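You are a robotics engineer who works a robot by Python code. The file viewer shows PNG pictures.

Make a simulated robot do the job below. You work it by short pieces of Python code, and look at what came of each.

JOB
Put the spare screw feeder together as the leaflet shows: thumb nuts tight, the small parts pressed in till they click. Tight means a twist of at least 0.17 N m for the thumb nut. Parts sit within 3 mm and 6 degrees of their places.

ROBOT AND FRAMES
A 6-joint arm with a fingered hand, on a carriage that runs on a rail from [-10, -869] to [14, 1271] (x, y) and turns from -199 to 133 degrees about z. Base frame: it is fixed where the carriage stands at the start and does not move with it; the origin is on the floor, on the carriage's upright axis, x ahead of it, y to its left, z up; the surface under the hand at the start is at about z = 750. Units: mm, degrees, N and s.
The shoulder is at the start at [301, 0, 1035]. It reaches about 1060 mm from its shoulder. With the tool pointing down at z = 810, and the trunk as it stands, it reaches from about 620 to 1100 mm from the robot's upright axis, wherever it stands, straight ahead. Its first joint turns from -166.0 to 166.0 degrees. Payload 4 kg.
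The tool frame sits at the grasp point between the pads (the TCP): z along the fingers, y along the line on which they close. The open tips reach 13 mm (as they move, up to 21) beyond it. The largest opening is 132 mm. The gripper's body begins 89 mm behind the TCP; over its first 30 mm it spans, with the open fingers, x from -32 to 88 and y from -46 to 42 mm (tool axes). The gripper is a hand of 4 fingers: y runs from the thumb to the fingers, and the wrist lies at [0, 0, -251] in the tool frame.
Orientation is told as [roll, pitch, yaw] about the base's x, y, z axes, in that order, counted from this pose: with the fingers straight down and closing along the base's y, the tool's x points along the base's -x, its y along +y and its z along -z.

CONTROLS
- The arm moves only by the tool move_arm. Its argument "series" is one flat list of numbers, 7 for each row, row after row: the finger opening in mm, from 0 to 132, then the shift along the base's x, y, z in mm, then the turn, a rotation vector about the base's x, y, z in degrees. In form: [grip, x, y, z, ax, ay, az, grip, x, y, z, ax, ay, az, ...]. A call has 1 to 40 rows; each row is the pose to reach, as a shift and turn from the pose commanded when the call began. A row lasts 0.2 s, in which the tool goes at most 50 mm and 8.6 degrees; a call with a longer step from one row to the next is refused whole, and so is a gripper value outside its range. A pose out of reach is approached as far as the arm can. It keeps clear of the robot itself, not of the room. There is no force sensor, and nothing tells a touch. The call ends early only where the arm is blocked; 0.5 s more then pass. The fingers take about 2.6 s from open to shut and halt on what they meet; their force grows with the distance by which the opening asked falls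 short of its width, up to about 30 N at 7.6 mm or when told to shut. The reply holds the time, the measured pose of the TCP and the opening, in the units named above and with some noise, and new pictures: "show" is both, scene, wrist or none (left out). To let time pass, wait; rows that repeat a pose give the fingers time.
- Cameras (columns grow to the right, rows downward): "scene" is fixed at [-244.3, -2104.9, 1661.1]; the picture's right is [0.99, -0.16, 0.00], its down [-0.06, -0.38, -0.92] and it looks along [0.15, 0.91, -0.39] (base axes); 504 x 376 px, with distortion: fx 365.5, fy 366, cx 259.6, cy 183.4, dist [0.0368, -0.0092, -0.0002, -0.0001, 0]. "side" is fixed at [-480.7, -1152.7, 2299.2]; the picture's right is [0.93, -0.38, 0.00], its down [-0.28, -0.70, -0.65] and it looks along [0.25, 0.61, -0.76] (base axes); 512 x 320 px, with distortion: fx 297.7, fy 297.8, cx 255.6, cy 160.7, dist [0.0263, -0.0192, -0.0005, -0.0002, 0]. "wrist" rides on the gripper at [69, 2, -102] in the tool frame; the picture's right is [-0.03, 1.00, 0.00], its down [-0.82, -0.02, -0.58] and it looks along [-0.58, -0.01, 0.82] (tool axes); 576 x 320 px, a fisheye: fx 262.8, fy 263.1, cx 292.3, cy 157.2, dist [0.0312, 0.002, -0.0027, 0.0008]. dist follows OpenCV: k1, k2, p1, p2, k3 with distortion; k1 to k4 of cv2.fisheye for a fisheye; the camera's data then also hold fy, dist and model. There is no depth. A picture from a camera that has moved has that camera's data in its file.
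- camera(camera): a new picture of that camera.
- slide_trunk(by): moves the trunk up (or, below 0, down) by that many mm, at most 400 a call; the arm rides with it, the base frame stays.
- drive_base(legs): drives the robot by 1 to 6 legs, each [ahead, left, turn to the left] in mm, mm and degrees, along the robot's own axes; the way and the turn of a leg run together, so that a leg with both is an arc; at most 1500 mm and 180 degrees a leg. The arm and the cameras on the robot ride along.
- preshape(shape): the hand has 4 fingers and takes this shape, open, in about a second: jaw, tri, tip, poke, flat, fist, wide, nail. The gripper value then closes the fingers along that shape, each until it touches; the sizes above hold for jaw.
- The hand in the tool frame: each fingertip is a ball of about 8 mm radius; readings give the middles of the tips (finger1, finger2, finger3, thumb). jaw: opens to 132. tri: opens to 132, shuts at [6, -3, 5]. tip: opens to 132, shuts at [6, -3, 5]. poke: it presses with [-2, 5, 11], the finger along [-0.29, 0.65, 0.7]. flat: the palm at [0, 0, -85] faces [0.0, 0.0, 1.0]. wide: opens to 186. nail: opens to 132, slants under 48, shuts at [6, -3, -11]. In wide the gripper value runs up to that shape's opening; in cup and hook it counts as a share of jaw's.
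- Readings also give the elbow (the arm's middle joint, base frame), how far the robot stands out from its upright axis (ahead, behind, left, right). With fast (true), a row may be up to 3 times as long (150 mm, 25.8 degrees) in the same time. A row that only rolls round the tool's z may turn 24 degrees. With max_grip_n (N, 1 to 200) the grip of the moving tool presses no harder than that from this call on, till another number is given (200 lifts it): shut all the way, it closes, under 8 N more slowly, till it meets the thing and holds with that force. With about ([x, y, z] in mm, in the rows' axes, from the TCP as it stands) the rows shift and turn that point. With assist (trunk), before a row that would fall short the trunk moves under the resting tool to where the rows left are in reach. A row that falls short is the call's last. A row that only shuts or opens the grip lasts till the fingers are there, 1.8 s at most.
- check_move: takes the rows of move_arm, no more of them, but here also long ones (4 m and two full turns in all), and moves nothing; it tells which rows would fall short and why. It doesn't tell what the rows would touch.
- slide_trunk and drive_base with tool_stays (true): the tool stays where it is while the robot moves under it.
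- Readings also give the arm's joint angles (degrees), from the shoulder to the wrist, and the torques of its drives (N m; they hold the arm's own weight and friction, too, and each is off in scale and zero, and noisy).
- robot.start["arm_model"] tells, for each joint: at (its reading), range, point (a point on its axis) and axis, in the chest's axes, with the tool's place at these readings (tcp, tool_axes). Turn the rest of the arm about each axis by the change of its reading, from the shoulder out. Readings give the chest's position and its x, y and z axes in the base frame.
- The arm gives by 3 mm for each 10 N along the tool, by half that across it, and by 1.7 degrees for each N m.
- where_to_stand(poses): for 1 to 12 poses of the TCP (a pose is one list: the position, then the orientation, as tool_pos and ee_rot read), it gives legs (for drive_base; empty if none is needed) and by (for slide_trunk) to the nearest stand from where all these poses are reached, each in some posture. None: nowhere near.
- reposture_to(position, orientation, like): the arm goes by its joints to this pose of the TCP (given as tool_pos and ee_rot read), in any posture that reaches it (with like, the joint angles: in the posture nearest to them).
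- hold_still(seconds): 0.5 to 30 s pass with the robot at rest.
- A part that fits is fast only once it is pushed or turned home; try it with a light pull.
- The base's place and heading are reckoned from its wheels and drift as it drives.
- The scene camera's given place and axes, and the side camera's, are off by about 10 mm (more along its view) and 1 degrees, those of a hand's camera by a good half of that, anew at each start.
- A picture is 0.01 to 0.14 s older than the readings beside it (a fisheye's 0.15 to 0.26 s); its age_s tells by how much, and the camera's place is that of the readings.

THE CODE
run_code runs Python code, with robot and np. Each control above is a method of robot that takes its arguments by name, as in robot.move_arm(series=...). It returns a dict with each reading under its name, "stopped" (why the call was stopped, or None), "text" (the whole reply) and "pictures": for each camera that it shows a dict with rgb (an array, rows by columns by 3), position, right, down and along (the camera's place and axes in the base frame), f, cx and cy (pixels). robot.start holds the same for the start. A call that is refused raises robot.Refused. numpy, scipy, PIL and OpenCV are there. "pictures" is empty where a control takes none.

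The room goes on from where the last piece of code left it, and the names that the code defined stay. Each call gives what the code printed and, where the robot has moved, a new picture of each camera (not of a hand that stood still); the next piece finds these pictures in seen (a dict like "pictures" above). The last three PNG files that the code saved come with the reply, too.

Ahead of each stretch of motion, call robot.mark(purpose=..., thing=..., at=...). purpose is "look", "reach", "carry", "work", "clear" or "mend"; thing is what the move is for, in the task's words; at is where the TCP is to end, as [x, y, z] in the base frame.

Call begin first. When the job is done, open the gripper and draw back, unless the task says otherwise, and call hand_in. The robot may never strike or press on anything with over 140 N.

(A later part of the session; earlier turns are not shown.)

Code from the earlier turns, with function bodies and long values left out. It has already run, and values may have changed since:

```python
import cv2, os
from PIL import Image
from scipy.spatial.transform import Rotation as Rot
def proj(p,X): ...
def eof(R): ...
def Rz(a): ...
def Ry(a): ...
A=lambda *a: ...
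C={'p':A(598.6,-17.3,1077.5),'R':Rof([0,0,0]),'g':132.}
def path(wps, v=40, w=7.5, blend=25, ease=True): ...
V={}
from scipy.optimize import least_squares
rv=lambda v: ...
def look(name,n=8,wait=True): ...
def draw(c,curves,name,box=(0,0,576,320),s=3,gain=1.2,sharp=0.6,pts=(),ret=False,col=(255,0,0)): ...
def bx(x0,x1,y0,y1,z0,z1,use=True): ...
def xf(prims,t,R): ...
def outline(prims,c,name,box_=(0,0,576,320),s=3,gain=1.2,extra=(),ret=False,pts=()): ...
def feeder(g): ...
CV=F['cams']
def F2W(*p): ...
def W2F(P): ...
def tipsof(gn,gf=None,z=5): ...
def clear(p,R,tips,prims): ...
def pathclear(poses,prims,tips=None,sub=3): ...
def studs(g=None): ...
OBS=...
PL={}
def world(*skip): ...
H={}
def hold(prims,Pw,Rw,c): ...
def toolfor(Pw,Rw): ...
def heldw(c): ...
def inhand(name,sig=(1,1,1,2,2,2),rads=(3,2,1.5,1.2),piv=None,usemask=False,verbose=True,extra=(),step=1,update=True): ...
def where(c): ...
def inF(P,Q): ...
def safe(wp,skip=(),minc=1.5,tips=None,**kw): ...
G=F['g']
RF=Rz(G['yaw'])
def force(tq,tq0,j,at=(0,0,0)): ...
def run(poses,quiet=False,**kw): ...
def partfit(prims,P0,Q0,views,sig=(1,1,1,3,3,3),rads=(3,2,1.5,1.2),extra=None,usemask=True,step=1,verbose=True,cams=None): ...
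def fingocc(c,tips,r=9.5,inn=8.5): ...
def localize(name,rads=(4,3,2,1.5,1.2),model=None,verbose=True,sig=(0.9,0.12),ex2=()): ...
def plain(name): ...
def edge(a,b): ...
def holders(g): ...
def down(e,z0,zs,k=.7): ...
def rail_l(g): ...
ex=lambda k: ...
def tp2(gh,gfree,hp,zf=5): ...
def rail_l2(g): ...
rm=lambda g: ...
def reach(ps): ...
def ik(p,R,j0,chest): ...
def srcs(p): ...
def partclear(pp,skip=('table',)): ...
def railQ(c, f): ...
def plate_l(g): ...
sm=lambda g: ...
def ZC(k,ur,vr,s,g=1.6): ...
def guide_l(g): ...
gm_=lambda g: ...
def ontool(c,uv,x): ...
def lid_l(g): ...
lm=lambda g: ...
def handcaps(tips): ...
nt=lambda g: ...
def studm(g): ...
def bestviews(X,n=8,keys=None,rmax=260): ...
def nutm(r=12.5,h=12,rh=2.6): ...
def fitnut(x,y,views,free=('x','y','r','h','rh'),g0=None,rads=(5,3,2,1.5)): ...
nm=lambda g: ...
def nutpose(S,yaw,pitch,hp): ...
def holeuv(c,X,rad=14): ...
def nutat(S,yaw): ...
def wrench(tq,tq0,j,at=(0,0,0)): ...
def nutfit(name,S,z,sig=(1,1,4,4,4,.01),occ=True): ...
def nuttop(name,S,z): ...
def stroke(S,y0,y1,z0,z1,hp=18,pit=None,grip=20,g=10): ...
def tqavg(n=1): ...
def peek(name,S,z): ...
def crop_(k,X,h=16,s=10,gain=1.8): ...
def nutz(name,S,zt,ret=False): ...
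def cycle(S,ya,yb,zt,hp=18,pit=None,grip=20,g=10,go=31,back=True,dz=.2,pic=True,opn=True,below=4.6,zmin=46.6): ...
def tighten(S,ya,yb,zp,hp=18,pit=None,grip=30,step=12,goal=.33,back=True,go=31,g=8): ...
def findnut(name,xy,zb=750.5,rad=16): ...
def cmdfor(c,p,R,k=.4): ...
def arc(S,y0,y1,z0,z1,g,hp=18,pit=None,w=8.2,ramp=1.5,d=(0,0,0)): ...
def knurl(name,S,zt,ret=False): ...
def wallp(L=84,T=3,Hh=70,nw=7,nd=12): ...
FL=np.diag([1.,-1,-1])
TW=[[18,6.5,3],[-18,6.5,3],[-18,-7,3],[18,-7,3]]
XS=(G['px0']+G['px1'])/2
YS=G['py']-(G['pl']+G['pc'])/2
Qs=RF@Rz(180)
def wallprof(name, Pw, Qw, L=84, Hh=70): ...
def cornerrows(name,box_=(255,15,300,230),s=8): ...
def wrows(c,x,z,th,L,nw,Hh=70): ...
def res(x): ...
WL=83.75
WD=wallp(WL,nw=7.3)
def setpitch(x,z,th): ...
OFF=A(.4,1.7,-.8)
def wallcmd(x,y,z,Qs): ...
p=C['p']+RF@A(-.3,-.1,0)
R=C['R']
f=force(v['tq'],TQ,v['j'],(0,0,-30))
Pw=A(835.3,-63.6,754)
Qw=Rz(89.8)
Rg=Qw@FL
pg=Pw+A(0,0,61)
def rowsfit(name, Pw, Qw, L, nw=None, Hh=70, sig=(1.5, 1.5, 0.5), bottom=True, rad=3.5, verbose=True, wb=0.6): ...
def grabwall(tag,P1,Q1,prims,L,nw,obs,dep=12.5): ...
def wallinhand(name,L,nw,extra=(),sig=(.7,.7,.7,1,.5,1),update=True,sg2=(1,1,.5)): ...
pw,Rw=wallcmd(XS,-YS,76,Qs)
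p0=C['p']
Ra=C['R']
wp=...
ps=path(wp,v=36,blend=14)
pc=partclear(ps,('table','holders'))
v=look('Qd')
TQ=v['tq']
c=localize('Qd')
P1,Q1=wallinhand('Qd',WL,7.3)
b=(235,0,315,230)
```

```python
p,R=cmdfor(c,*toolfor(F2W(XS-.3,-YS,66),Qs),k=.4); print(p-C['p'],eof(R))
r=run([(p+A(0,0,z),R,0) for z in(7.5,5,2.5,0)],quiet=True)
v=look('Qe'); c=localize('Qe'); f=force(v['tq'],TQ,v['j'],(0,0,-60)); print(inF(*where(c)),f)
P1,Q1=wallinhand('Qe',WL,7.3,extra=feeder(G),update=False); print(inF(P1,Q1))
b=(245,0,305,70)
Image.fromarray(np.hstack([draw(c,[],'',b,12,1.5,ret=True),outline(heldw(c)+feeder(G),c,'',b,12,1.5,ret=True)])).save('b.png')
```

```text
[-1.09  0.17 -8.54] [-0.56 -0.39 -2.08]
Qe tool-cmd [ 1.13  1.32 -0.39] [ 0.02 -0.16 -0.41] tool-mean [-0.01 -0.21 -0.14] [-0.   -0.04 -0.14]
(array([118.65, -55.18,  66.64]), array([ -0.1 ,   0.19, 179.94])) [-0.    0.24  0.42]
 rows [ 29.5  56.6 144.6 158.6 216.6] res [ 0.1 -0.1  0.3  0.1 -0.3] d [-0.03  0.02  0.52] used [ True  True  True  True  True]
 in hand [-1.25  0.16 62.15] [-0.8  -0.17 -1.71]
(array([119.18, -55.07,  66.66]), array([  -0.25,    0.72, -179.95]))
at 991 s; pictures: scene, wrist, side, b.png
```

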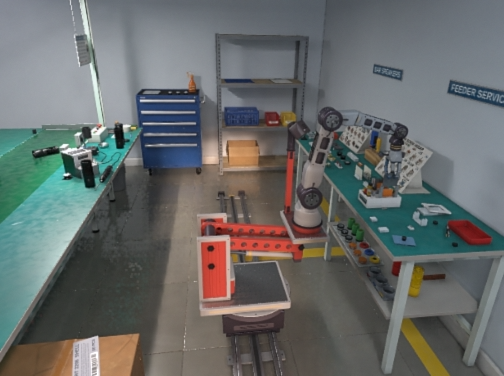

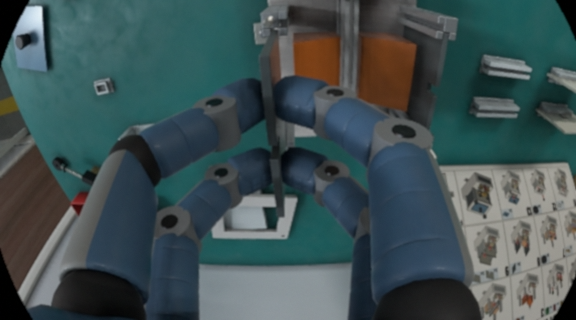

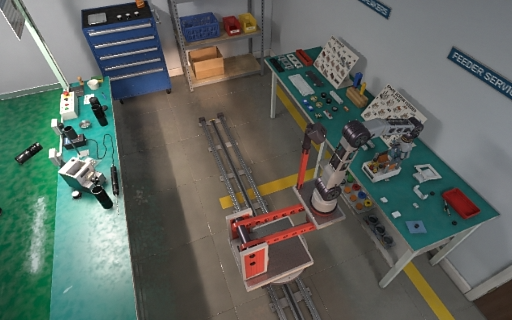

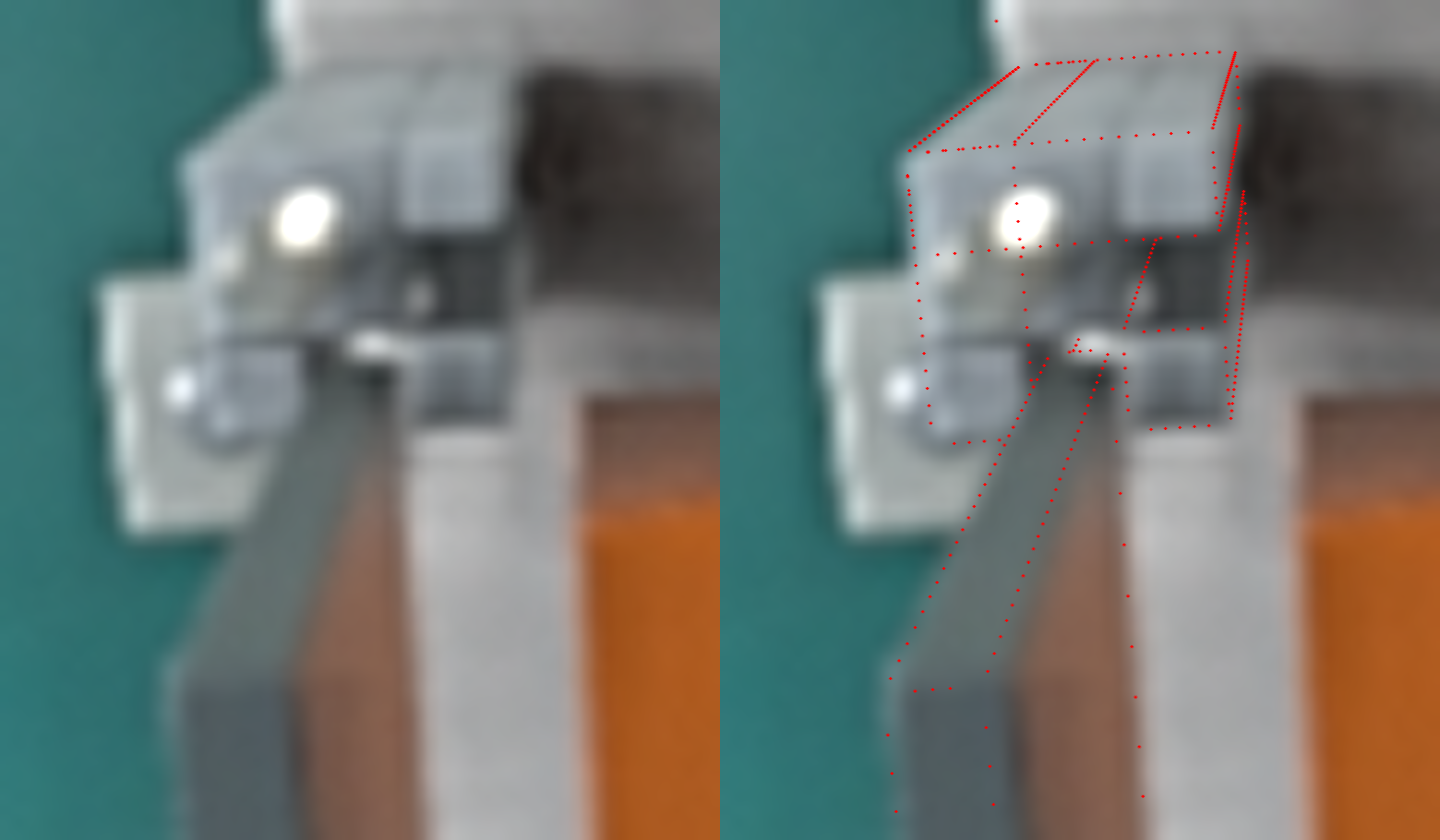

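```python
def slidewall(tag,x,y,Qs,name,prims,thing,zs=(50,6),ex=(0,0)):
    global OFF
    r=safe([(*wallcmd(x+ex[0],y+ex[1],z,Qs),0) for z in zs],skip=('table',),tips=TW,v=9,quiet=True,minc=.5)
    v=look(tag+'g',wait=False); c=localize(tag+'g'); f=force(v['tq'],TQ,v['j'],(0,0,-30)); z=W2F(where(c)[0])[2]; print(inF(*where(c)),f)
    assert np.linalg.norm(f)<5
    p=C['p']; R=C['R']; r=run([(p+A(0,0,q),R,0) for q in(-z/2,-z,-z-1.3)],quiet=True)
    v=look(tag+'h',wait=False); c=localize(tag+'h'); f=force(v['tq'],TQ,v['j'],(0,0,-30)); z=W2F(where(c)[0])[2]; print(inF(*where(c)),f)
    assert z<1.2
    robot.mark(purpose='clear',thing=thing,at=list(p+A(0,0,45)))
    r=run([(C['p'],R,14)],quiet=True); H.clear(); PL[name]=xf(prims,F2W(x,y,0),Qs)
    v=look(tag+'i',wait=False); c=localize(tag+'i'); b=(235,0,315,250)
    Image.fromarray(np.hstack([draw(c,[],'',b,6,1.5,ret=True),outline(PL[name]+feeder(G),c,'',b,6,1.5,ret=True)])).save('b.png'); return v,c
setpitch(-1.0,62.15,.1); OFF=A(.8,1.55,-.8)
v,c=slidewall('Q',XS,-YS,Qs,'wallR',WD,'dark side wall')
```

```text
clear (np.float64(9.7), 'row', 8, 'of', 9, 'prim', array([ 717., -357.,  845.]), 'hand', array([ 18., -10.,   1.]))
 part clear by row [-1, -1, -1, -1, -1, -1, -1, -1, -1]
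Qg tool-cmd [ 0.68  0.77 -0.95] [ 0.13  0.1  -0.42] tool-mean [ 0.1  -0.47  0.35] [-0.04  0.03 -0.13]
(array([117.99, -55.69,   5.85]), array([  -0.13,   -0.1 , -179.97])) [-0.23  0.22  0.54]
Qh tool-cmd [ 1.03  0.71 -0.68] [ 0.17  0.11 -0.37] tool-mean [ 0.89 -0.42 -0.29] [-0.02 -0.01 -0.12]
(array([118.33, -55.7 ,  -1.03]), array([  -0.17,   -0.11, -179.92])) [-0.18  0.2   0.47]
Qi tool-cmd [ 0.86  0.84 -0.21] [ 0.1   0.03 -0.42] tool-mean [ 0.72 -0.28  0.17] [-0.09 -0.04 -0.16]
at 995 s; pictures: scene, wrist, side, b.png
```

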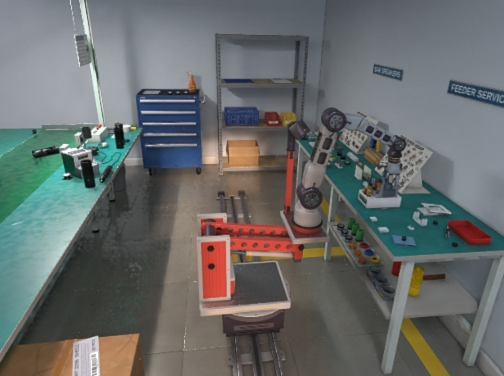

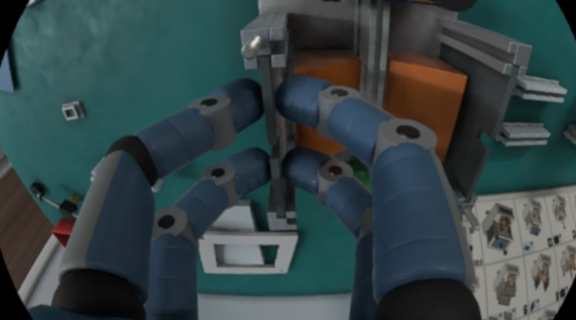

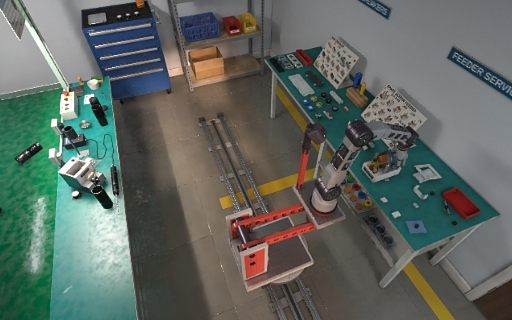

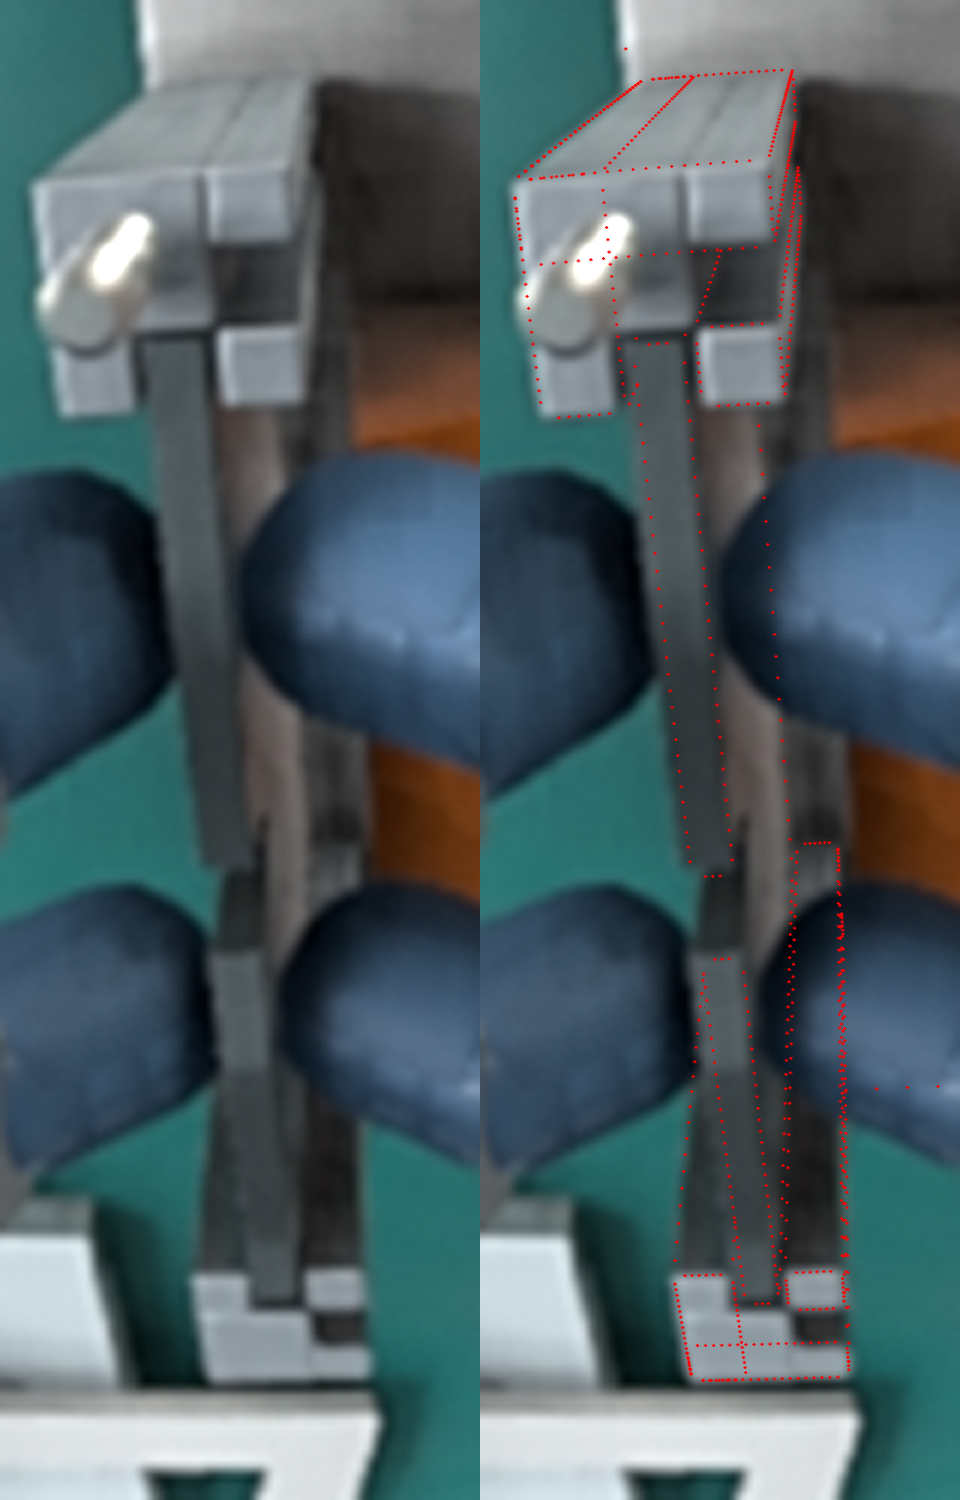

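```python
def wallc(L=104,T=3,Hh=70):
    P=[bx(-L/2,L/2,-T/2,T/2,0,Hh,False)]
    for s in(-1,1):
        y=s*T/2; P+=[edge((-L/2,y,Hh),(L/2,y,Hh)),edge((-L/2,y,0),(L/2,y,0))]+[edge((x,y,0),(x,y,Hh)) for x in(-L/2,L/2)]
    return P+[edge((x,-T/2,z),(x,T/2,z)) for x in(-L/2,L/2) for z in(0,Hh)]
CL=103.8; WC=wallc(CL)
Pw=A(777,87.5,754); Qw=Rz(89.3); Rg=Qw@FL; pg=Pw+A(0,0,66); p0=C['p']
wp=[(p0+A(0,0,26),None,14),(p0+A(0,16,60),Rz(-8)@C['R'],18),(A(770,-150,935),Rz(40)@Rg,24),(pg+A(0,-30,80),Rz(4)@Rg,24),(pg+A(0,0,50),Rg,24),(pg+A(0,0,27)-OFF,Rg,24)]
robot.mark(purpose='reach',thing='plain cream rear wall',at=list(pg))
r=safe(wp,skip=('wallR','wA','wB'),v=44,minc=1,blend=18)
v,c=plain('Ca'); TQ=v['tq']
P1,Q1=partfit(WC,Pw,Qw,['Ca'],sig=(2,1.5,.5,.3,2,1),usemask=False,extra=fingocc(c,v['tips'])+OBS['holders'],rads=(4,3,2,1.5))
P1,Q1=rowsfit('Ca',P1,Q1,CL,None,sig=(1.5,.7,.2)); print(P1,Rot.from_matrix(Q1@Rz(-90)).as_rotvec(degrees=True))
b=(245,0,305,200)
Image.fromarray(np.hstack([draw(c,[],'',b,7,1.3,ret=True),outline(xf(WC,P1,Q1),c,'',b,7,1.3,ret=True),draw(c,[],'',(330,0,410,200),7,1.3,ret=True)])).save('a.png')
```

```text
clear (np.float64(11.3), 'row', 0, 'of', 16, 'prim', array([ 717., -357.,  845.]), 'hand', array([ 18., -15.,   5.]))
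t 998.2 pos [777.3, 88.5, 846.3] rot [0.1, 0.3, -91.0] grip 22.9 stop None | cmd [776.2  86.  847.8] [  0.    0.  -90.7]
tx=0.48(0.16) ty=0.35(0.29) tz=0.27(0.45) ax=-0.00(0.25) ay=-0.15(0.16) az=0.03(0.13)
   Ca 159 med 0.35 
 rows [  9.5  19.6 192.5] res [ 0.1 -0.  -0. ] d [-0.39  0.14 -0.02] used [ True  True  True]
[777.47  87.48 754.41] [ 0.01 -0.15 -0.67]
at 999 s; pictures: scene, wrist, side, a.png
```

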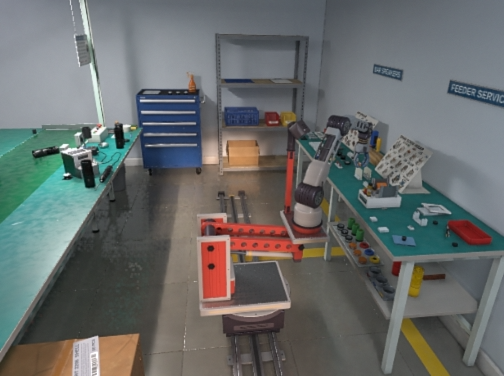

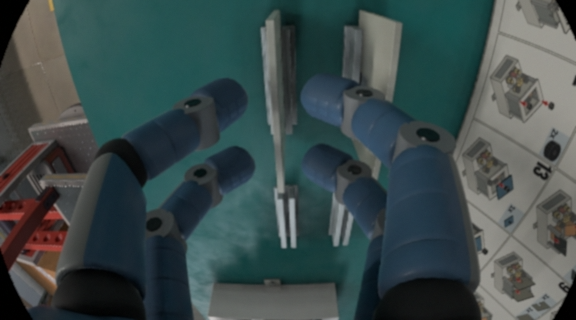

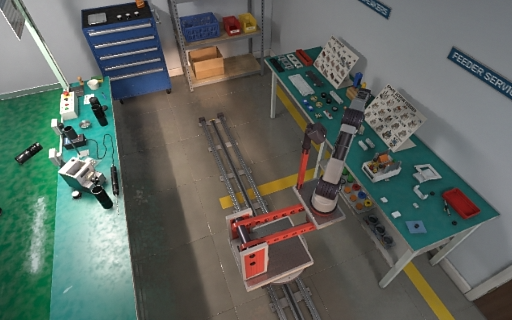

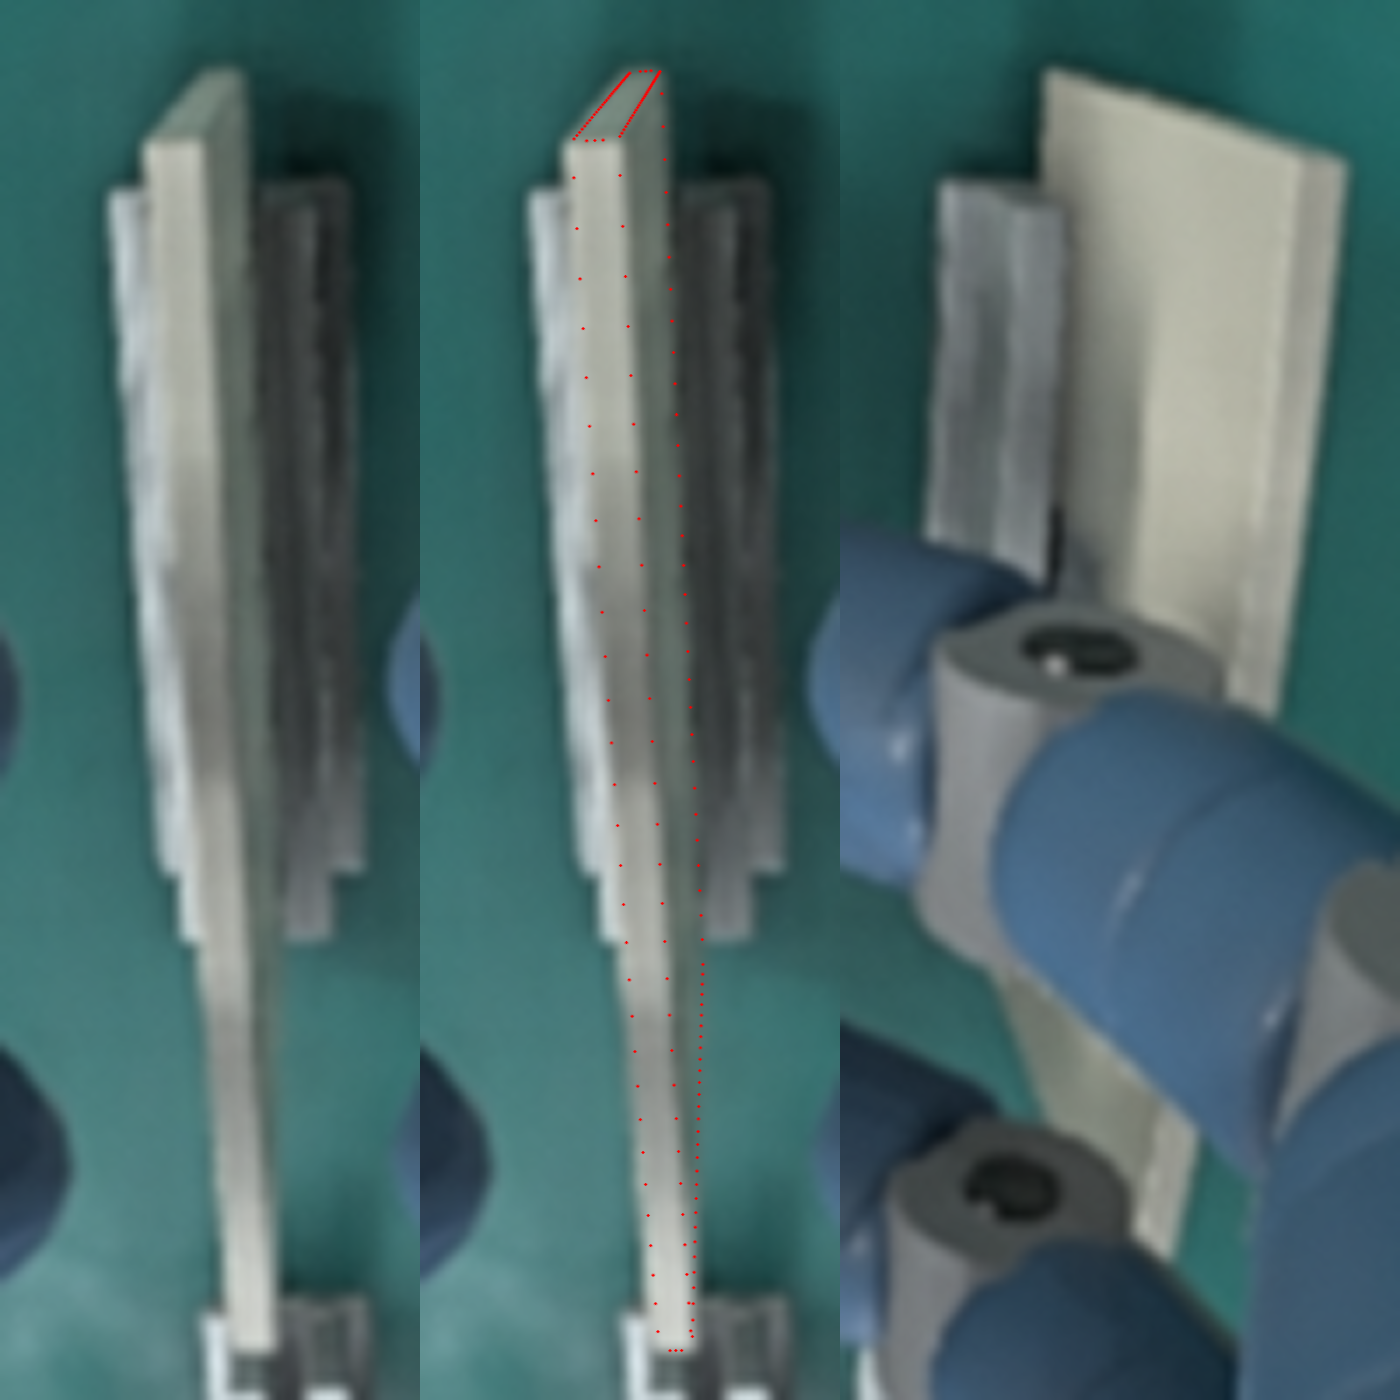

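```python
WC=wallc(CL,3.5)
P1,Q1=partfit(WC,P1,Q1,['Ca'],sig=(2,.2,.2,.1,2,1),usemask=False,extra=fingocc(c,v['tips'])+OBS['holders'])
v,c=grabwall('C',P1,Q1,WC,CL,None,'cC',dep=11.5)
assert v['tips'][0][1]-v['tips'][3][1]>11.5
XR=G['px1']-(G['pl']+G['pc'])/2; XF=G['px0']+(G['pl']+G['pc'])/2; Qs=RF@Rz(90)
OFF=A(.5,1.6,-.8)
pw,Rw=wallcmd(XR,0,76,Qs); p0=C['p']; Ra=C['R']
wp=[(p0+A(0,0,32),None,None),(p0+A(2,-14,90),None,None),(A(798,-120,975),Rw,None),(pw+A(0,30,36),Rw,None),(pw+A(0,0,24),Rw,None),(pw,Rw,None)]
robot.mark(purpose='carry',thing='plain cream rear wall',at=list(pw-A(0,0,76)))
ps=path(wp,v=38,blend=14); pc=partclear(ps,('table','holders')); print(pc,pathclear(ps,world(),TW)); assert min(pc)>=3
r=run(ps)
v=look('Cd'); TQ=v['tq']; c=localize('Cd')
P1,Q1=wallinhand('Cd',CL,None); print(inF(P1,Q1))
b=(235,0,315,240)
Image.fromarray(np.hstack([draw(c,[],'',b,6,1.2,ret=True),outline(xf(WC,P1,Q1)+feeder(G)+studs(),c,'',b,6,1.2,ret=True)])).save('b.png')
```

```text
tx=-0.28(0.17) ty=0.07(0.14) tz=0.02(0.19) ax=-0.00(0.09) ay=0.10(0.15) az=-0.05(0.11)
   Ca 158 med 0.22 
tx=0.55(0.17) ty=0.19(0.22) tz=0.02(0.43) ax=-0.00(0.16) ay=0.08(0.15) az=-0.02(0.10)
   Cb 167 med 0.2 
 rows [ 10.6  27.3 225.4] res [ 0.6 -0.1  0. ] d [-0.44 -0.17 -0.14] used [ True  True  True]
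pinch in wall [ 0.43  0.37 58.06] [ 0.    0.41 -0.12]
[[18.2, 6.1, 1.8], [-17.9, 6.9, 2.1], [-18.4, -7.3, 3.3], [17.0, -7.5, 3.2]] [ 0.07  0.1  -0.85]
 rows [ 11.4  27.4 228.5] res [-0.1  0.  -2.7] d [-0.01 -0.02  0.09] used [ True  True False]
 in hand [-0.11  0.45 62.93] [-0.43  0.32 -0.92]
[57, 57, 56, 60, 64, 69, 80, 103, 76, 43, 21, 23, 25, 18, 5, 5] (np.float64(25.7), 'row', 0, 'of', 16, 'prim', array([838.,  87., 789.]), 'hand', array([ 18.,  27., -15.]))
t 1006.0 pos [808.8, -297.9, 948.3] rot [-0.2, -0.2, -91.4] grip 8.9 stop None | cmd [ 807.1 -299.7  949.8] [ -0.4  -0.3 -91.3]
Cd tool-cmd [ 0.67  0.62 -1.39] [ 0.02 -0.2  -0.08] tool-mean [-0.32 -0.43 -0.46] [-0.01  0.03  0.02]
 rows [ 10.4  27.6 226.5] res [ 0.3 -0.  -0. ] d [ 0.17  0.88 -0.28] used [ True  True  True]
 in hand [ 0.32  0.99 62.04] [-0.87  0.59 -0.97]
(array([164.21,  -0.52,  76.29]), array([-0.64, -0.29, 90.43]))
at 1007 s; pictures: scene, wrist, side, b.png
```

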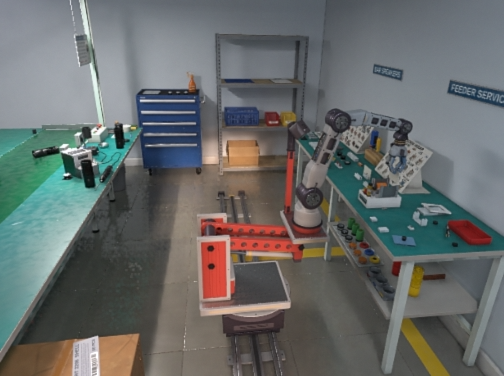

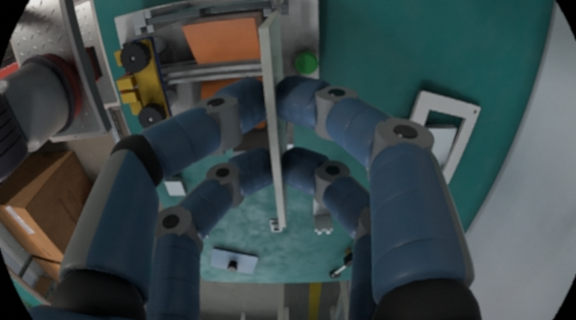

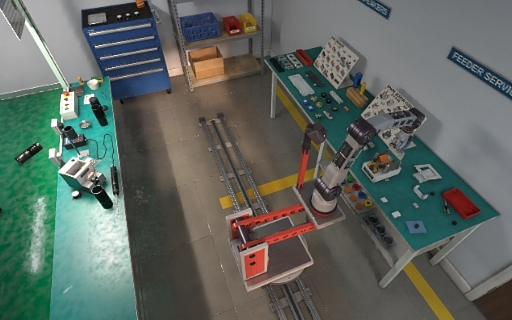

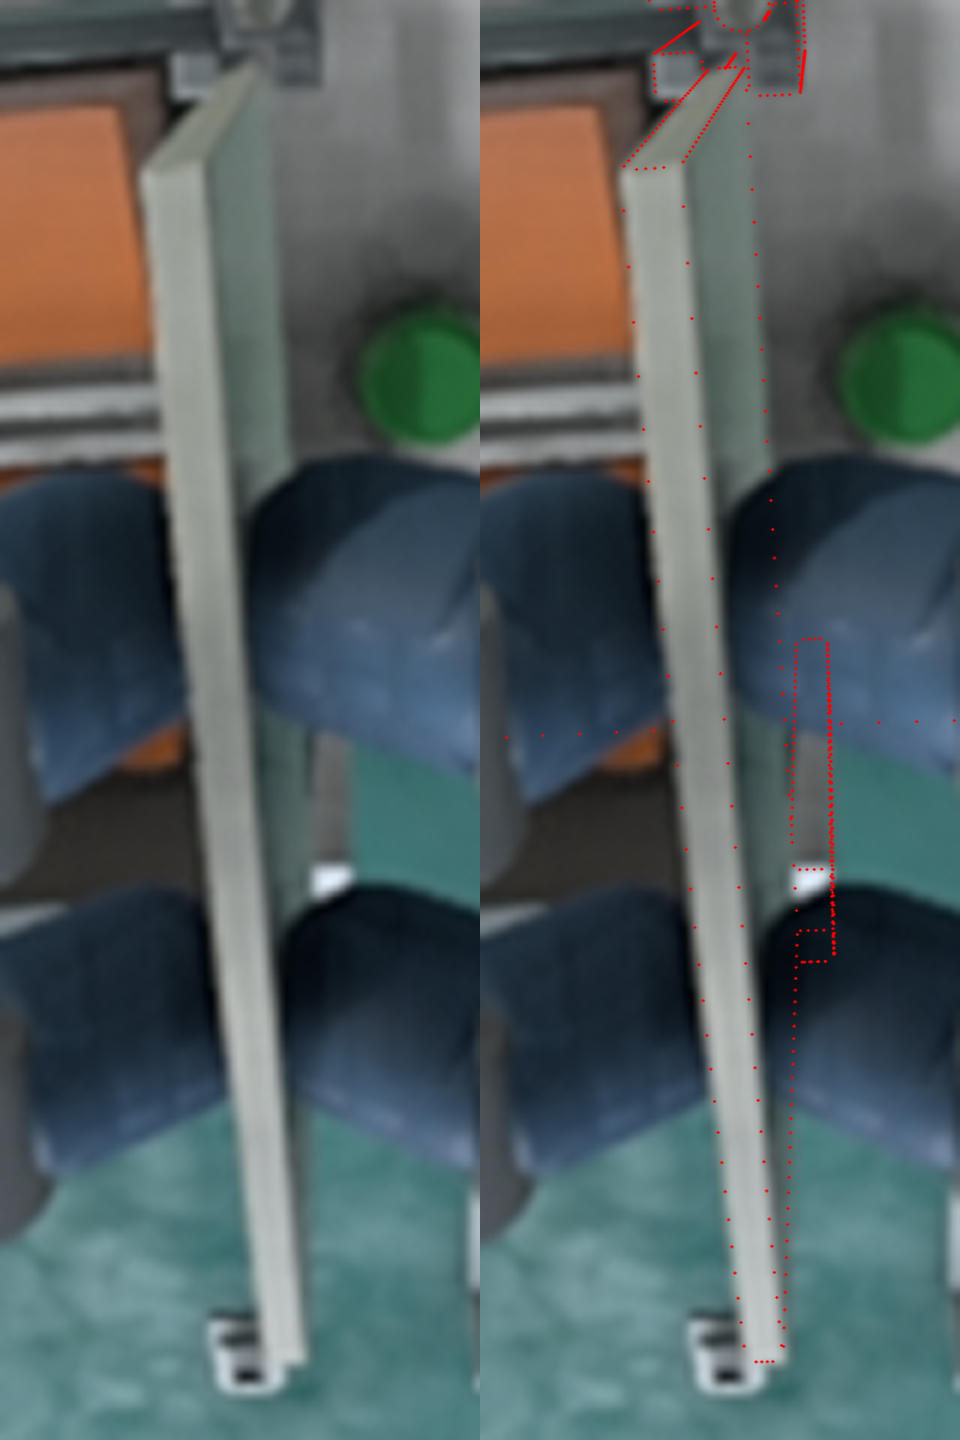

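```python
OFF=A(.3,1.5,-.8)
p,R=cmdfor(c,*toolfor(F2W(XR,0,66.3),Qs),k=.4); print(p-C['p'],eof(R))
r=run([(p+A(0,0,z),R,0) for z in(8,5,2.5,0)],quiet=True)
v=look('Ce'); c=localize('Ce'); f=force(v['tq'],TQ,v['j'],(0,0,-60)); print(inF(*where(c)),f)
P1,Q1=wallinhand('Ce',CL,None,extra=feeder(G),update=False); print(inF(P1,Q1))
b=(245,0,305,50)
Image.fromarray(np.hstack([draw(c,[],'',b,14,1.4,ret=True),outline(heldw(c)+feeder(G),c,'',b,14,1.4,ret=True)])).save('b.png')
```

```text
[ -0.02   0.32 -10.34] [ -1.07  -0.62 -91.71]
Ce tool-cmd [ 1.23  1.48 -0.31] [-0.14 -0.27 -0.19] tool-mean [-0.2  -0.27 -0.28] [ 0.03  0.05 -0.03]
(array([164.12,   0.17,  67.02]), array([-0.08,  0.16, 89.89])) [-0.14  1.57  2.35]
 rows [ 11.5  27.6 227.3] res [-0.1  0.  -0. ] d [-0.08  0.3   0.29] used [ True  True  True]
 in hand [-0.03  0.86 61.74] [-0.69  0.31 -1.02]
(array([163.99,  -0.18,  67.33]), array([ 0.11,  0.44, 89.94]))
at 1008 s; pictures: scene, wrist, side, b.png
```

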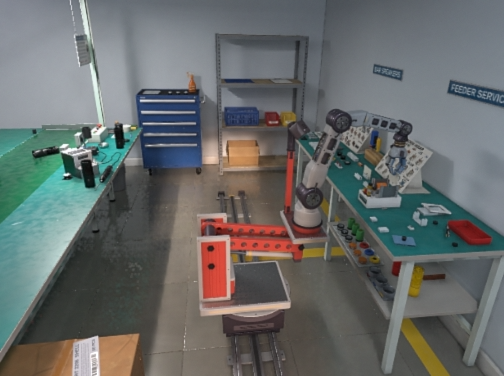

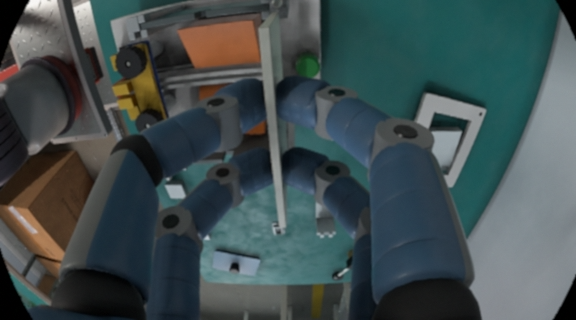

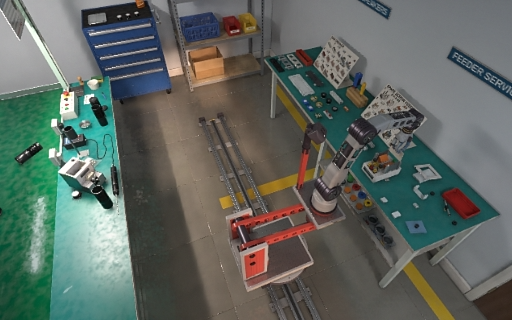

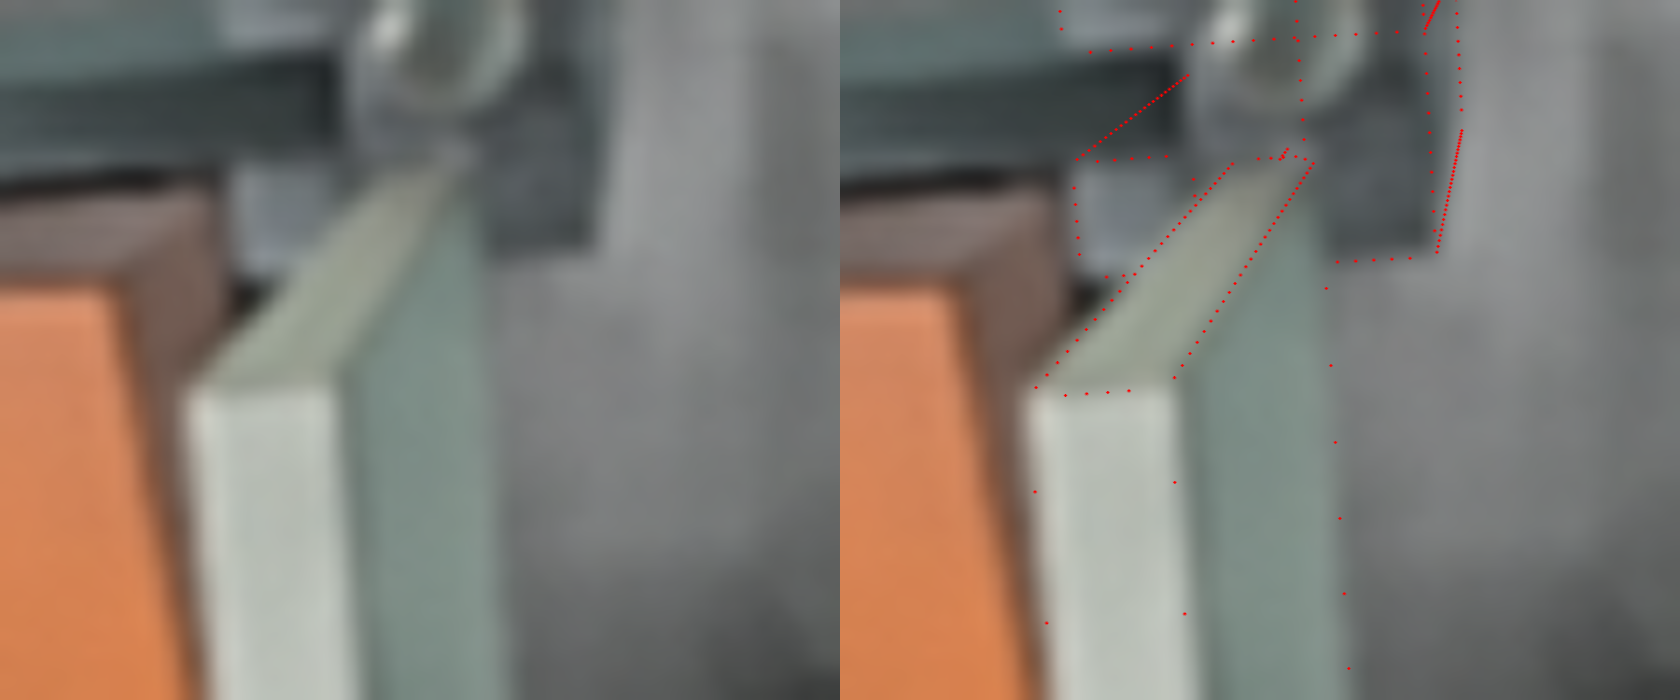

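```python
p=C['p']+RF@A(-.7,.1,0); R=C['R']
r=run([(p+A(0,0,z),R,0) for z in(1.5,0,-1.5)],quiet=True)
v=look('Cf'); c=localize('Cf'); f=force(v['tq'],TQ,v['j'],(0,0,-60)); print(inF(*where(c)),f)
P1,Q1=wallinhand('Cf',CL,None,extra=feeder(G),update=False); print(inF(P1,Q1))
Image.fromarray(np.hstack([draw(c,[],'',b,14,1.4,ret=True),outline(heldw(c)+feeder(G),c,'',b,14,1.4,ret=True)])).save('b.png')
```

```text
Cf tool-cmd [ 0.04  1.23 -1.21] [-0.12 -0.27 -0.19] tool-mean [-0.08 -0.22 -0.38] [ 0.03  0.02 -0.02]
(array([162.23,   0.04,  64.63]), array([-0.07,  0.13, 89.89])) [0.16 0.06 0.04]
 rows [ 11.3  28.3 226.4] res [-0.1 -0.   0. ] d [-0.31 -0.32  0.03] used [ True  True  True]
 in hand [ 0.01  1.81 62.35] [-1.59  0.57 -1.08]
(array([163.04,  -0.3 ,  64.31]), array([-0.79,  0.16, 90.  ]))
at 1010 s; pictures: scene, wrist, side, b.png
```

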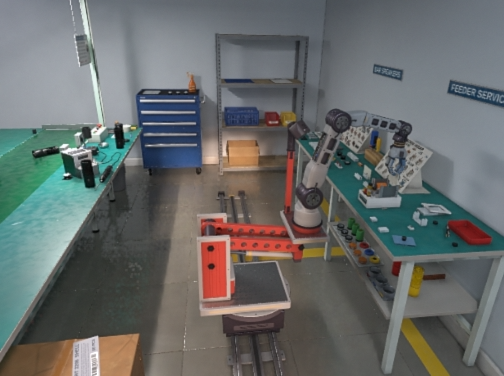

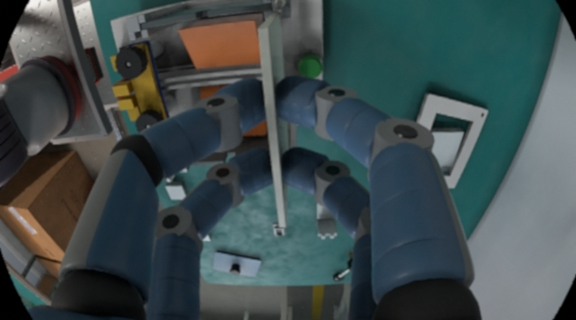

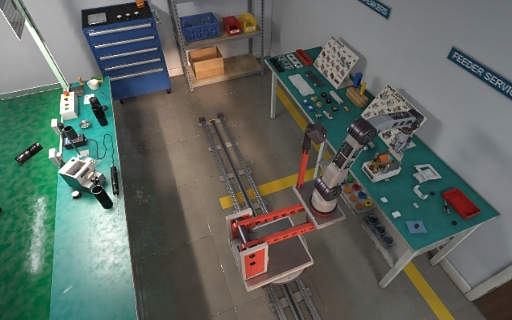

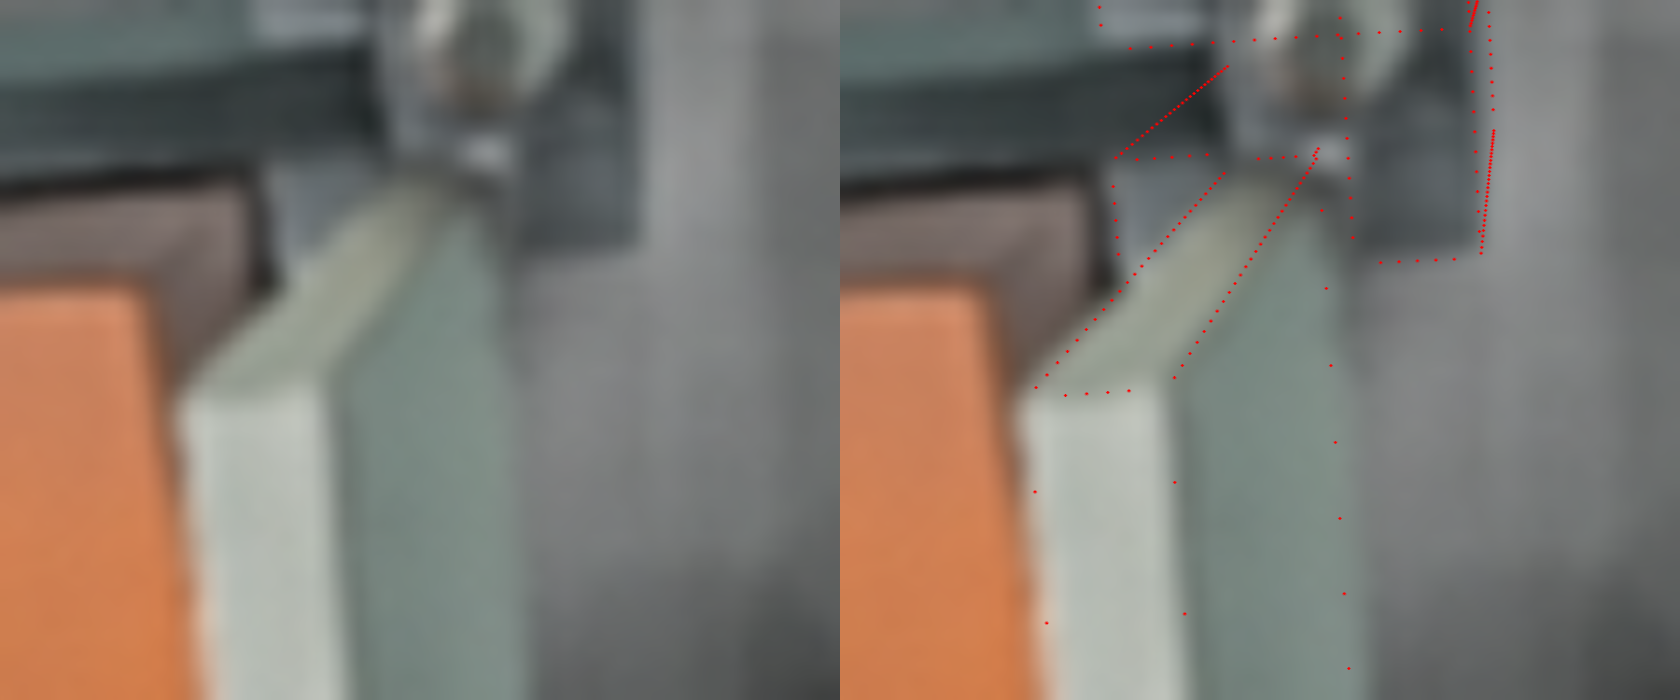

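```python
OFF=A(.6,1.4,-.8)
def wallcmd(x,y,z,Qs): 
    p,R=toolfor(F2W(x,y,z),Qs); return p-OFF,Rz(.2)@R
v,c=slidewall('C',XR,0,Qs,'wallB',WC,'plain cream rear wall')
```

```text
clear (np.float64(20.2), 'row', 7, 'of', 9, 'prim', array([ 812., -354.,  845.]), 'hand', array([-18.,  10.,   1.]))
 part clear by row [-1, 0, -1, -1, -1, -1, -1, -1, -1]
Cg tool-cmd [ 0.74  0.99 -1.09] [-0.06 -0.05 -0.33] tool-mean [ 0.29 -0.9   0.34] [ 0.01  0.06 -0.04]
(array([163.46,  -0.48,   5.71]), array([-0.05,  0.06, 89.87])) [-0.06  1.97  0.85]
Ch tool-cmd [0.02 1.23 1.01] [-0.1  -0.08 -0.32] tool-mean [-0.62 -0.26  0.76] [-0.01  0.03 -0.03]
(array([162.77,  -0.29,   0.8 ]), array([-0.08,  0.1 , 89.88])) [0.73 0.19 2.58]
Ci tool-cmd [-0.03  1.32 -0.72] [-0.18 -0.08 -0.31] tool-mean [-0.19 -0.28  0.45] [ 0.01  0.05 -0.01]
at 1014 s; pictures: scene, wrist, side, b.png
```

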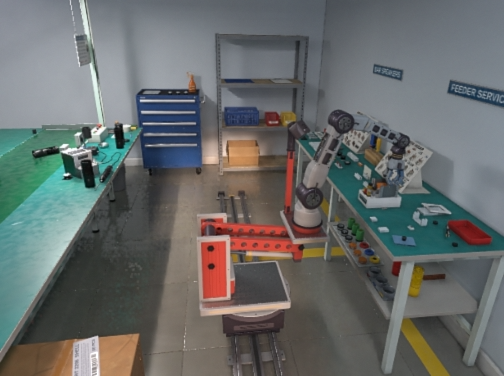

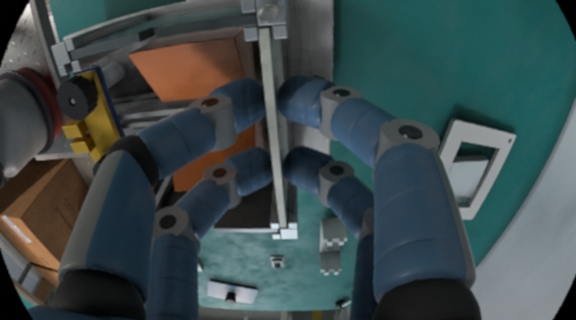

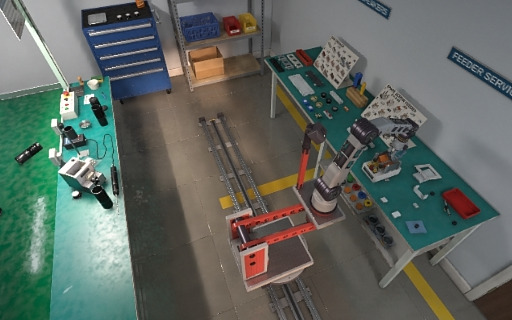

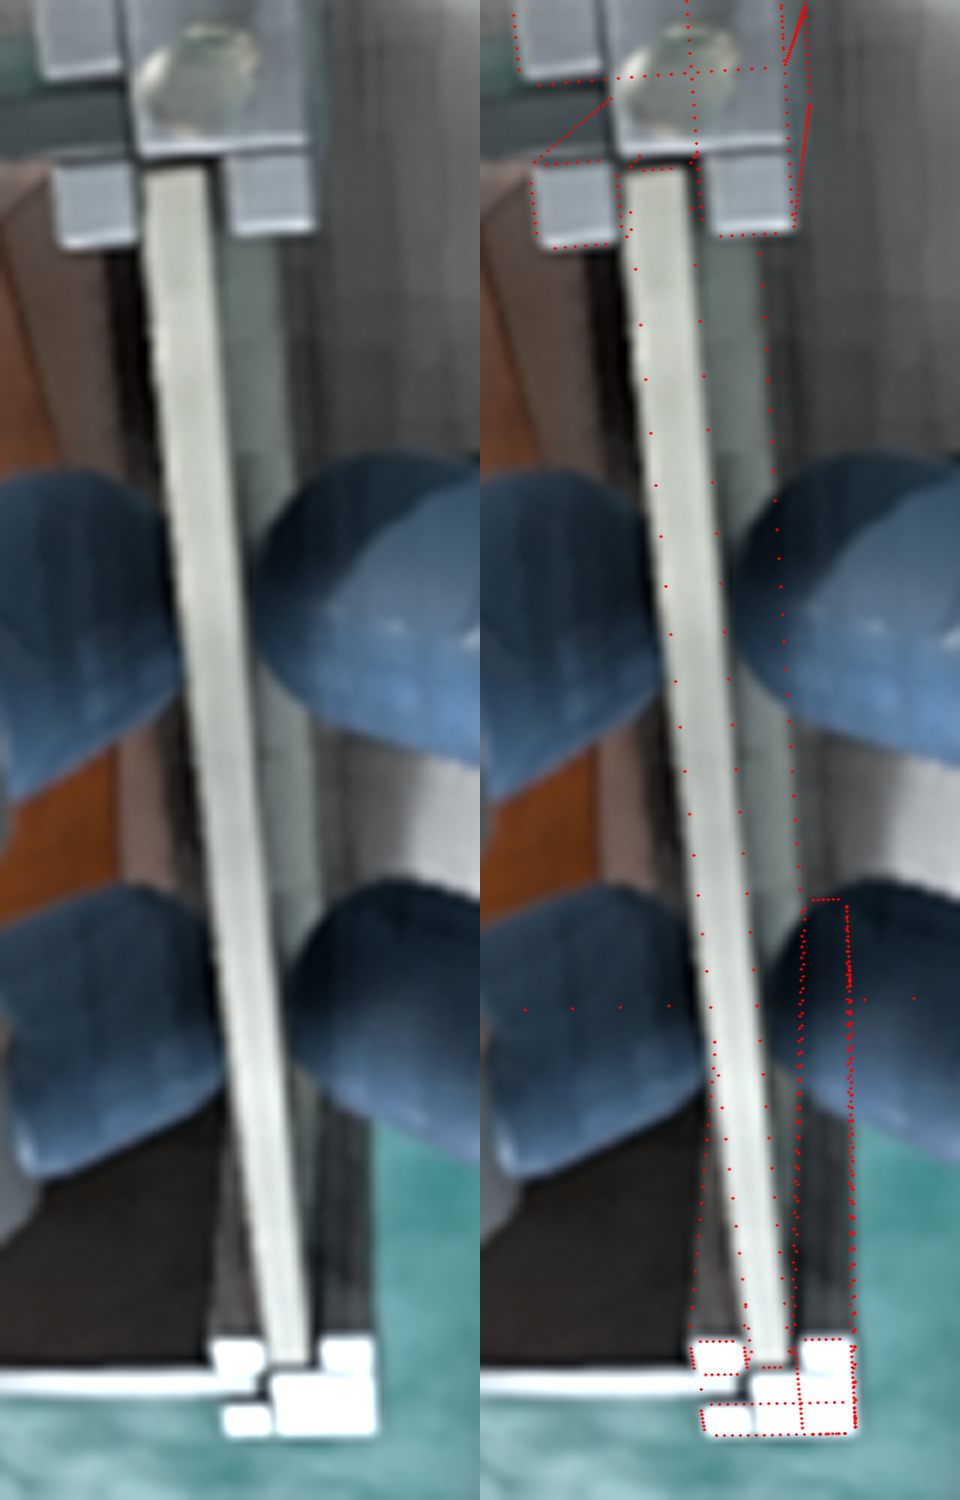

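```python
Pw=A(837.7,87.2,754.2); Qw=Rz(89.2); Rg=Qw@FL; pg=Pw+A(0,0,66); p0=C['p']
wp=[(p0+A(0,0,26),None,14),(p0+A(0,20,58),None,18),(pg+A(-10,-140,105),Rg,24),(pg+A(0,-20,75),Rg,24),(pg+A(0,0,50),Rg,24),(pg+A(0,0,27)-OFF,Rg,24)]
robot.mark(purpose='reach',thing='notched cream front wall',at=list(pg))
r=safe(wp,skip=('wallB',),v=44,minc=1,blend=18)
v,c=plain('Da'); TQ=v['tq']
P1,Q1=partfit(WC,Pw,Qw,['Da'],sig=(2,1.5,.5,.3,2,1),usemask=False,extra=fingocc(c,v['tips'])+OBS['holders'],rads=(4,3,2,1.5))
P1,Q1=rowsfit('Da',P1,Q1,CL,None,sig=(1.5,.7,.2)); print(P1,Rot.from_matrix(Q1@Rz(-90)).as_rotvec(degrees=True))
b=(245,0,305,200)
Image.fromarray(np.hstack([draw(c,[],'',b,7,1.3,ret=True),outline(xf(WC,P1,Q1),c,'',b,7,1.3,ret=True)])).save('a.png')
```

```text
clear (np.float64(17.6), 'row', 12, 'of', 13, 'prim', array([838.,  87., 789.]), 'hand', array([-18.,  20.,   5.]))
t 1016.6 pos [836.0, 86.3, 847.7] rot [0.1, 0.0, -90.9] grip 23.2 stop None | cmd [837.1  85.8 848. ] [  0.    0.  -90.8]
tx=-0.21(0.17) ty=-0.05(0.28) tz=0.18(0.39) ax=0.04(0.24) ay=-0.13(0.16) az=-0.01(0.11)
   Da 151 med 0.22 
 rows [  6.4  14.6 187.6] res [-0.2  0.   0.1] d [-0.13 -0.29  0.02] used [ True  True  True]
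[837.49  87.01 754.09] [ 0.03 -0.13 -0.81]
at 1017 s; pictures: scene, wrist, side, a.png
```

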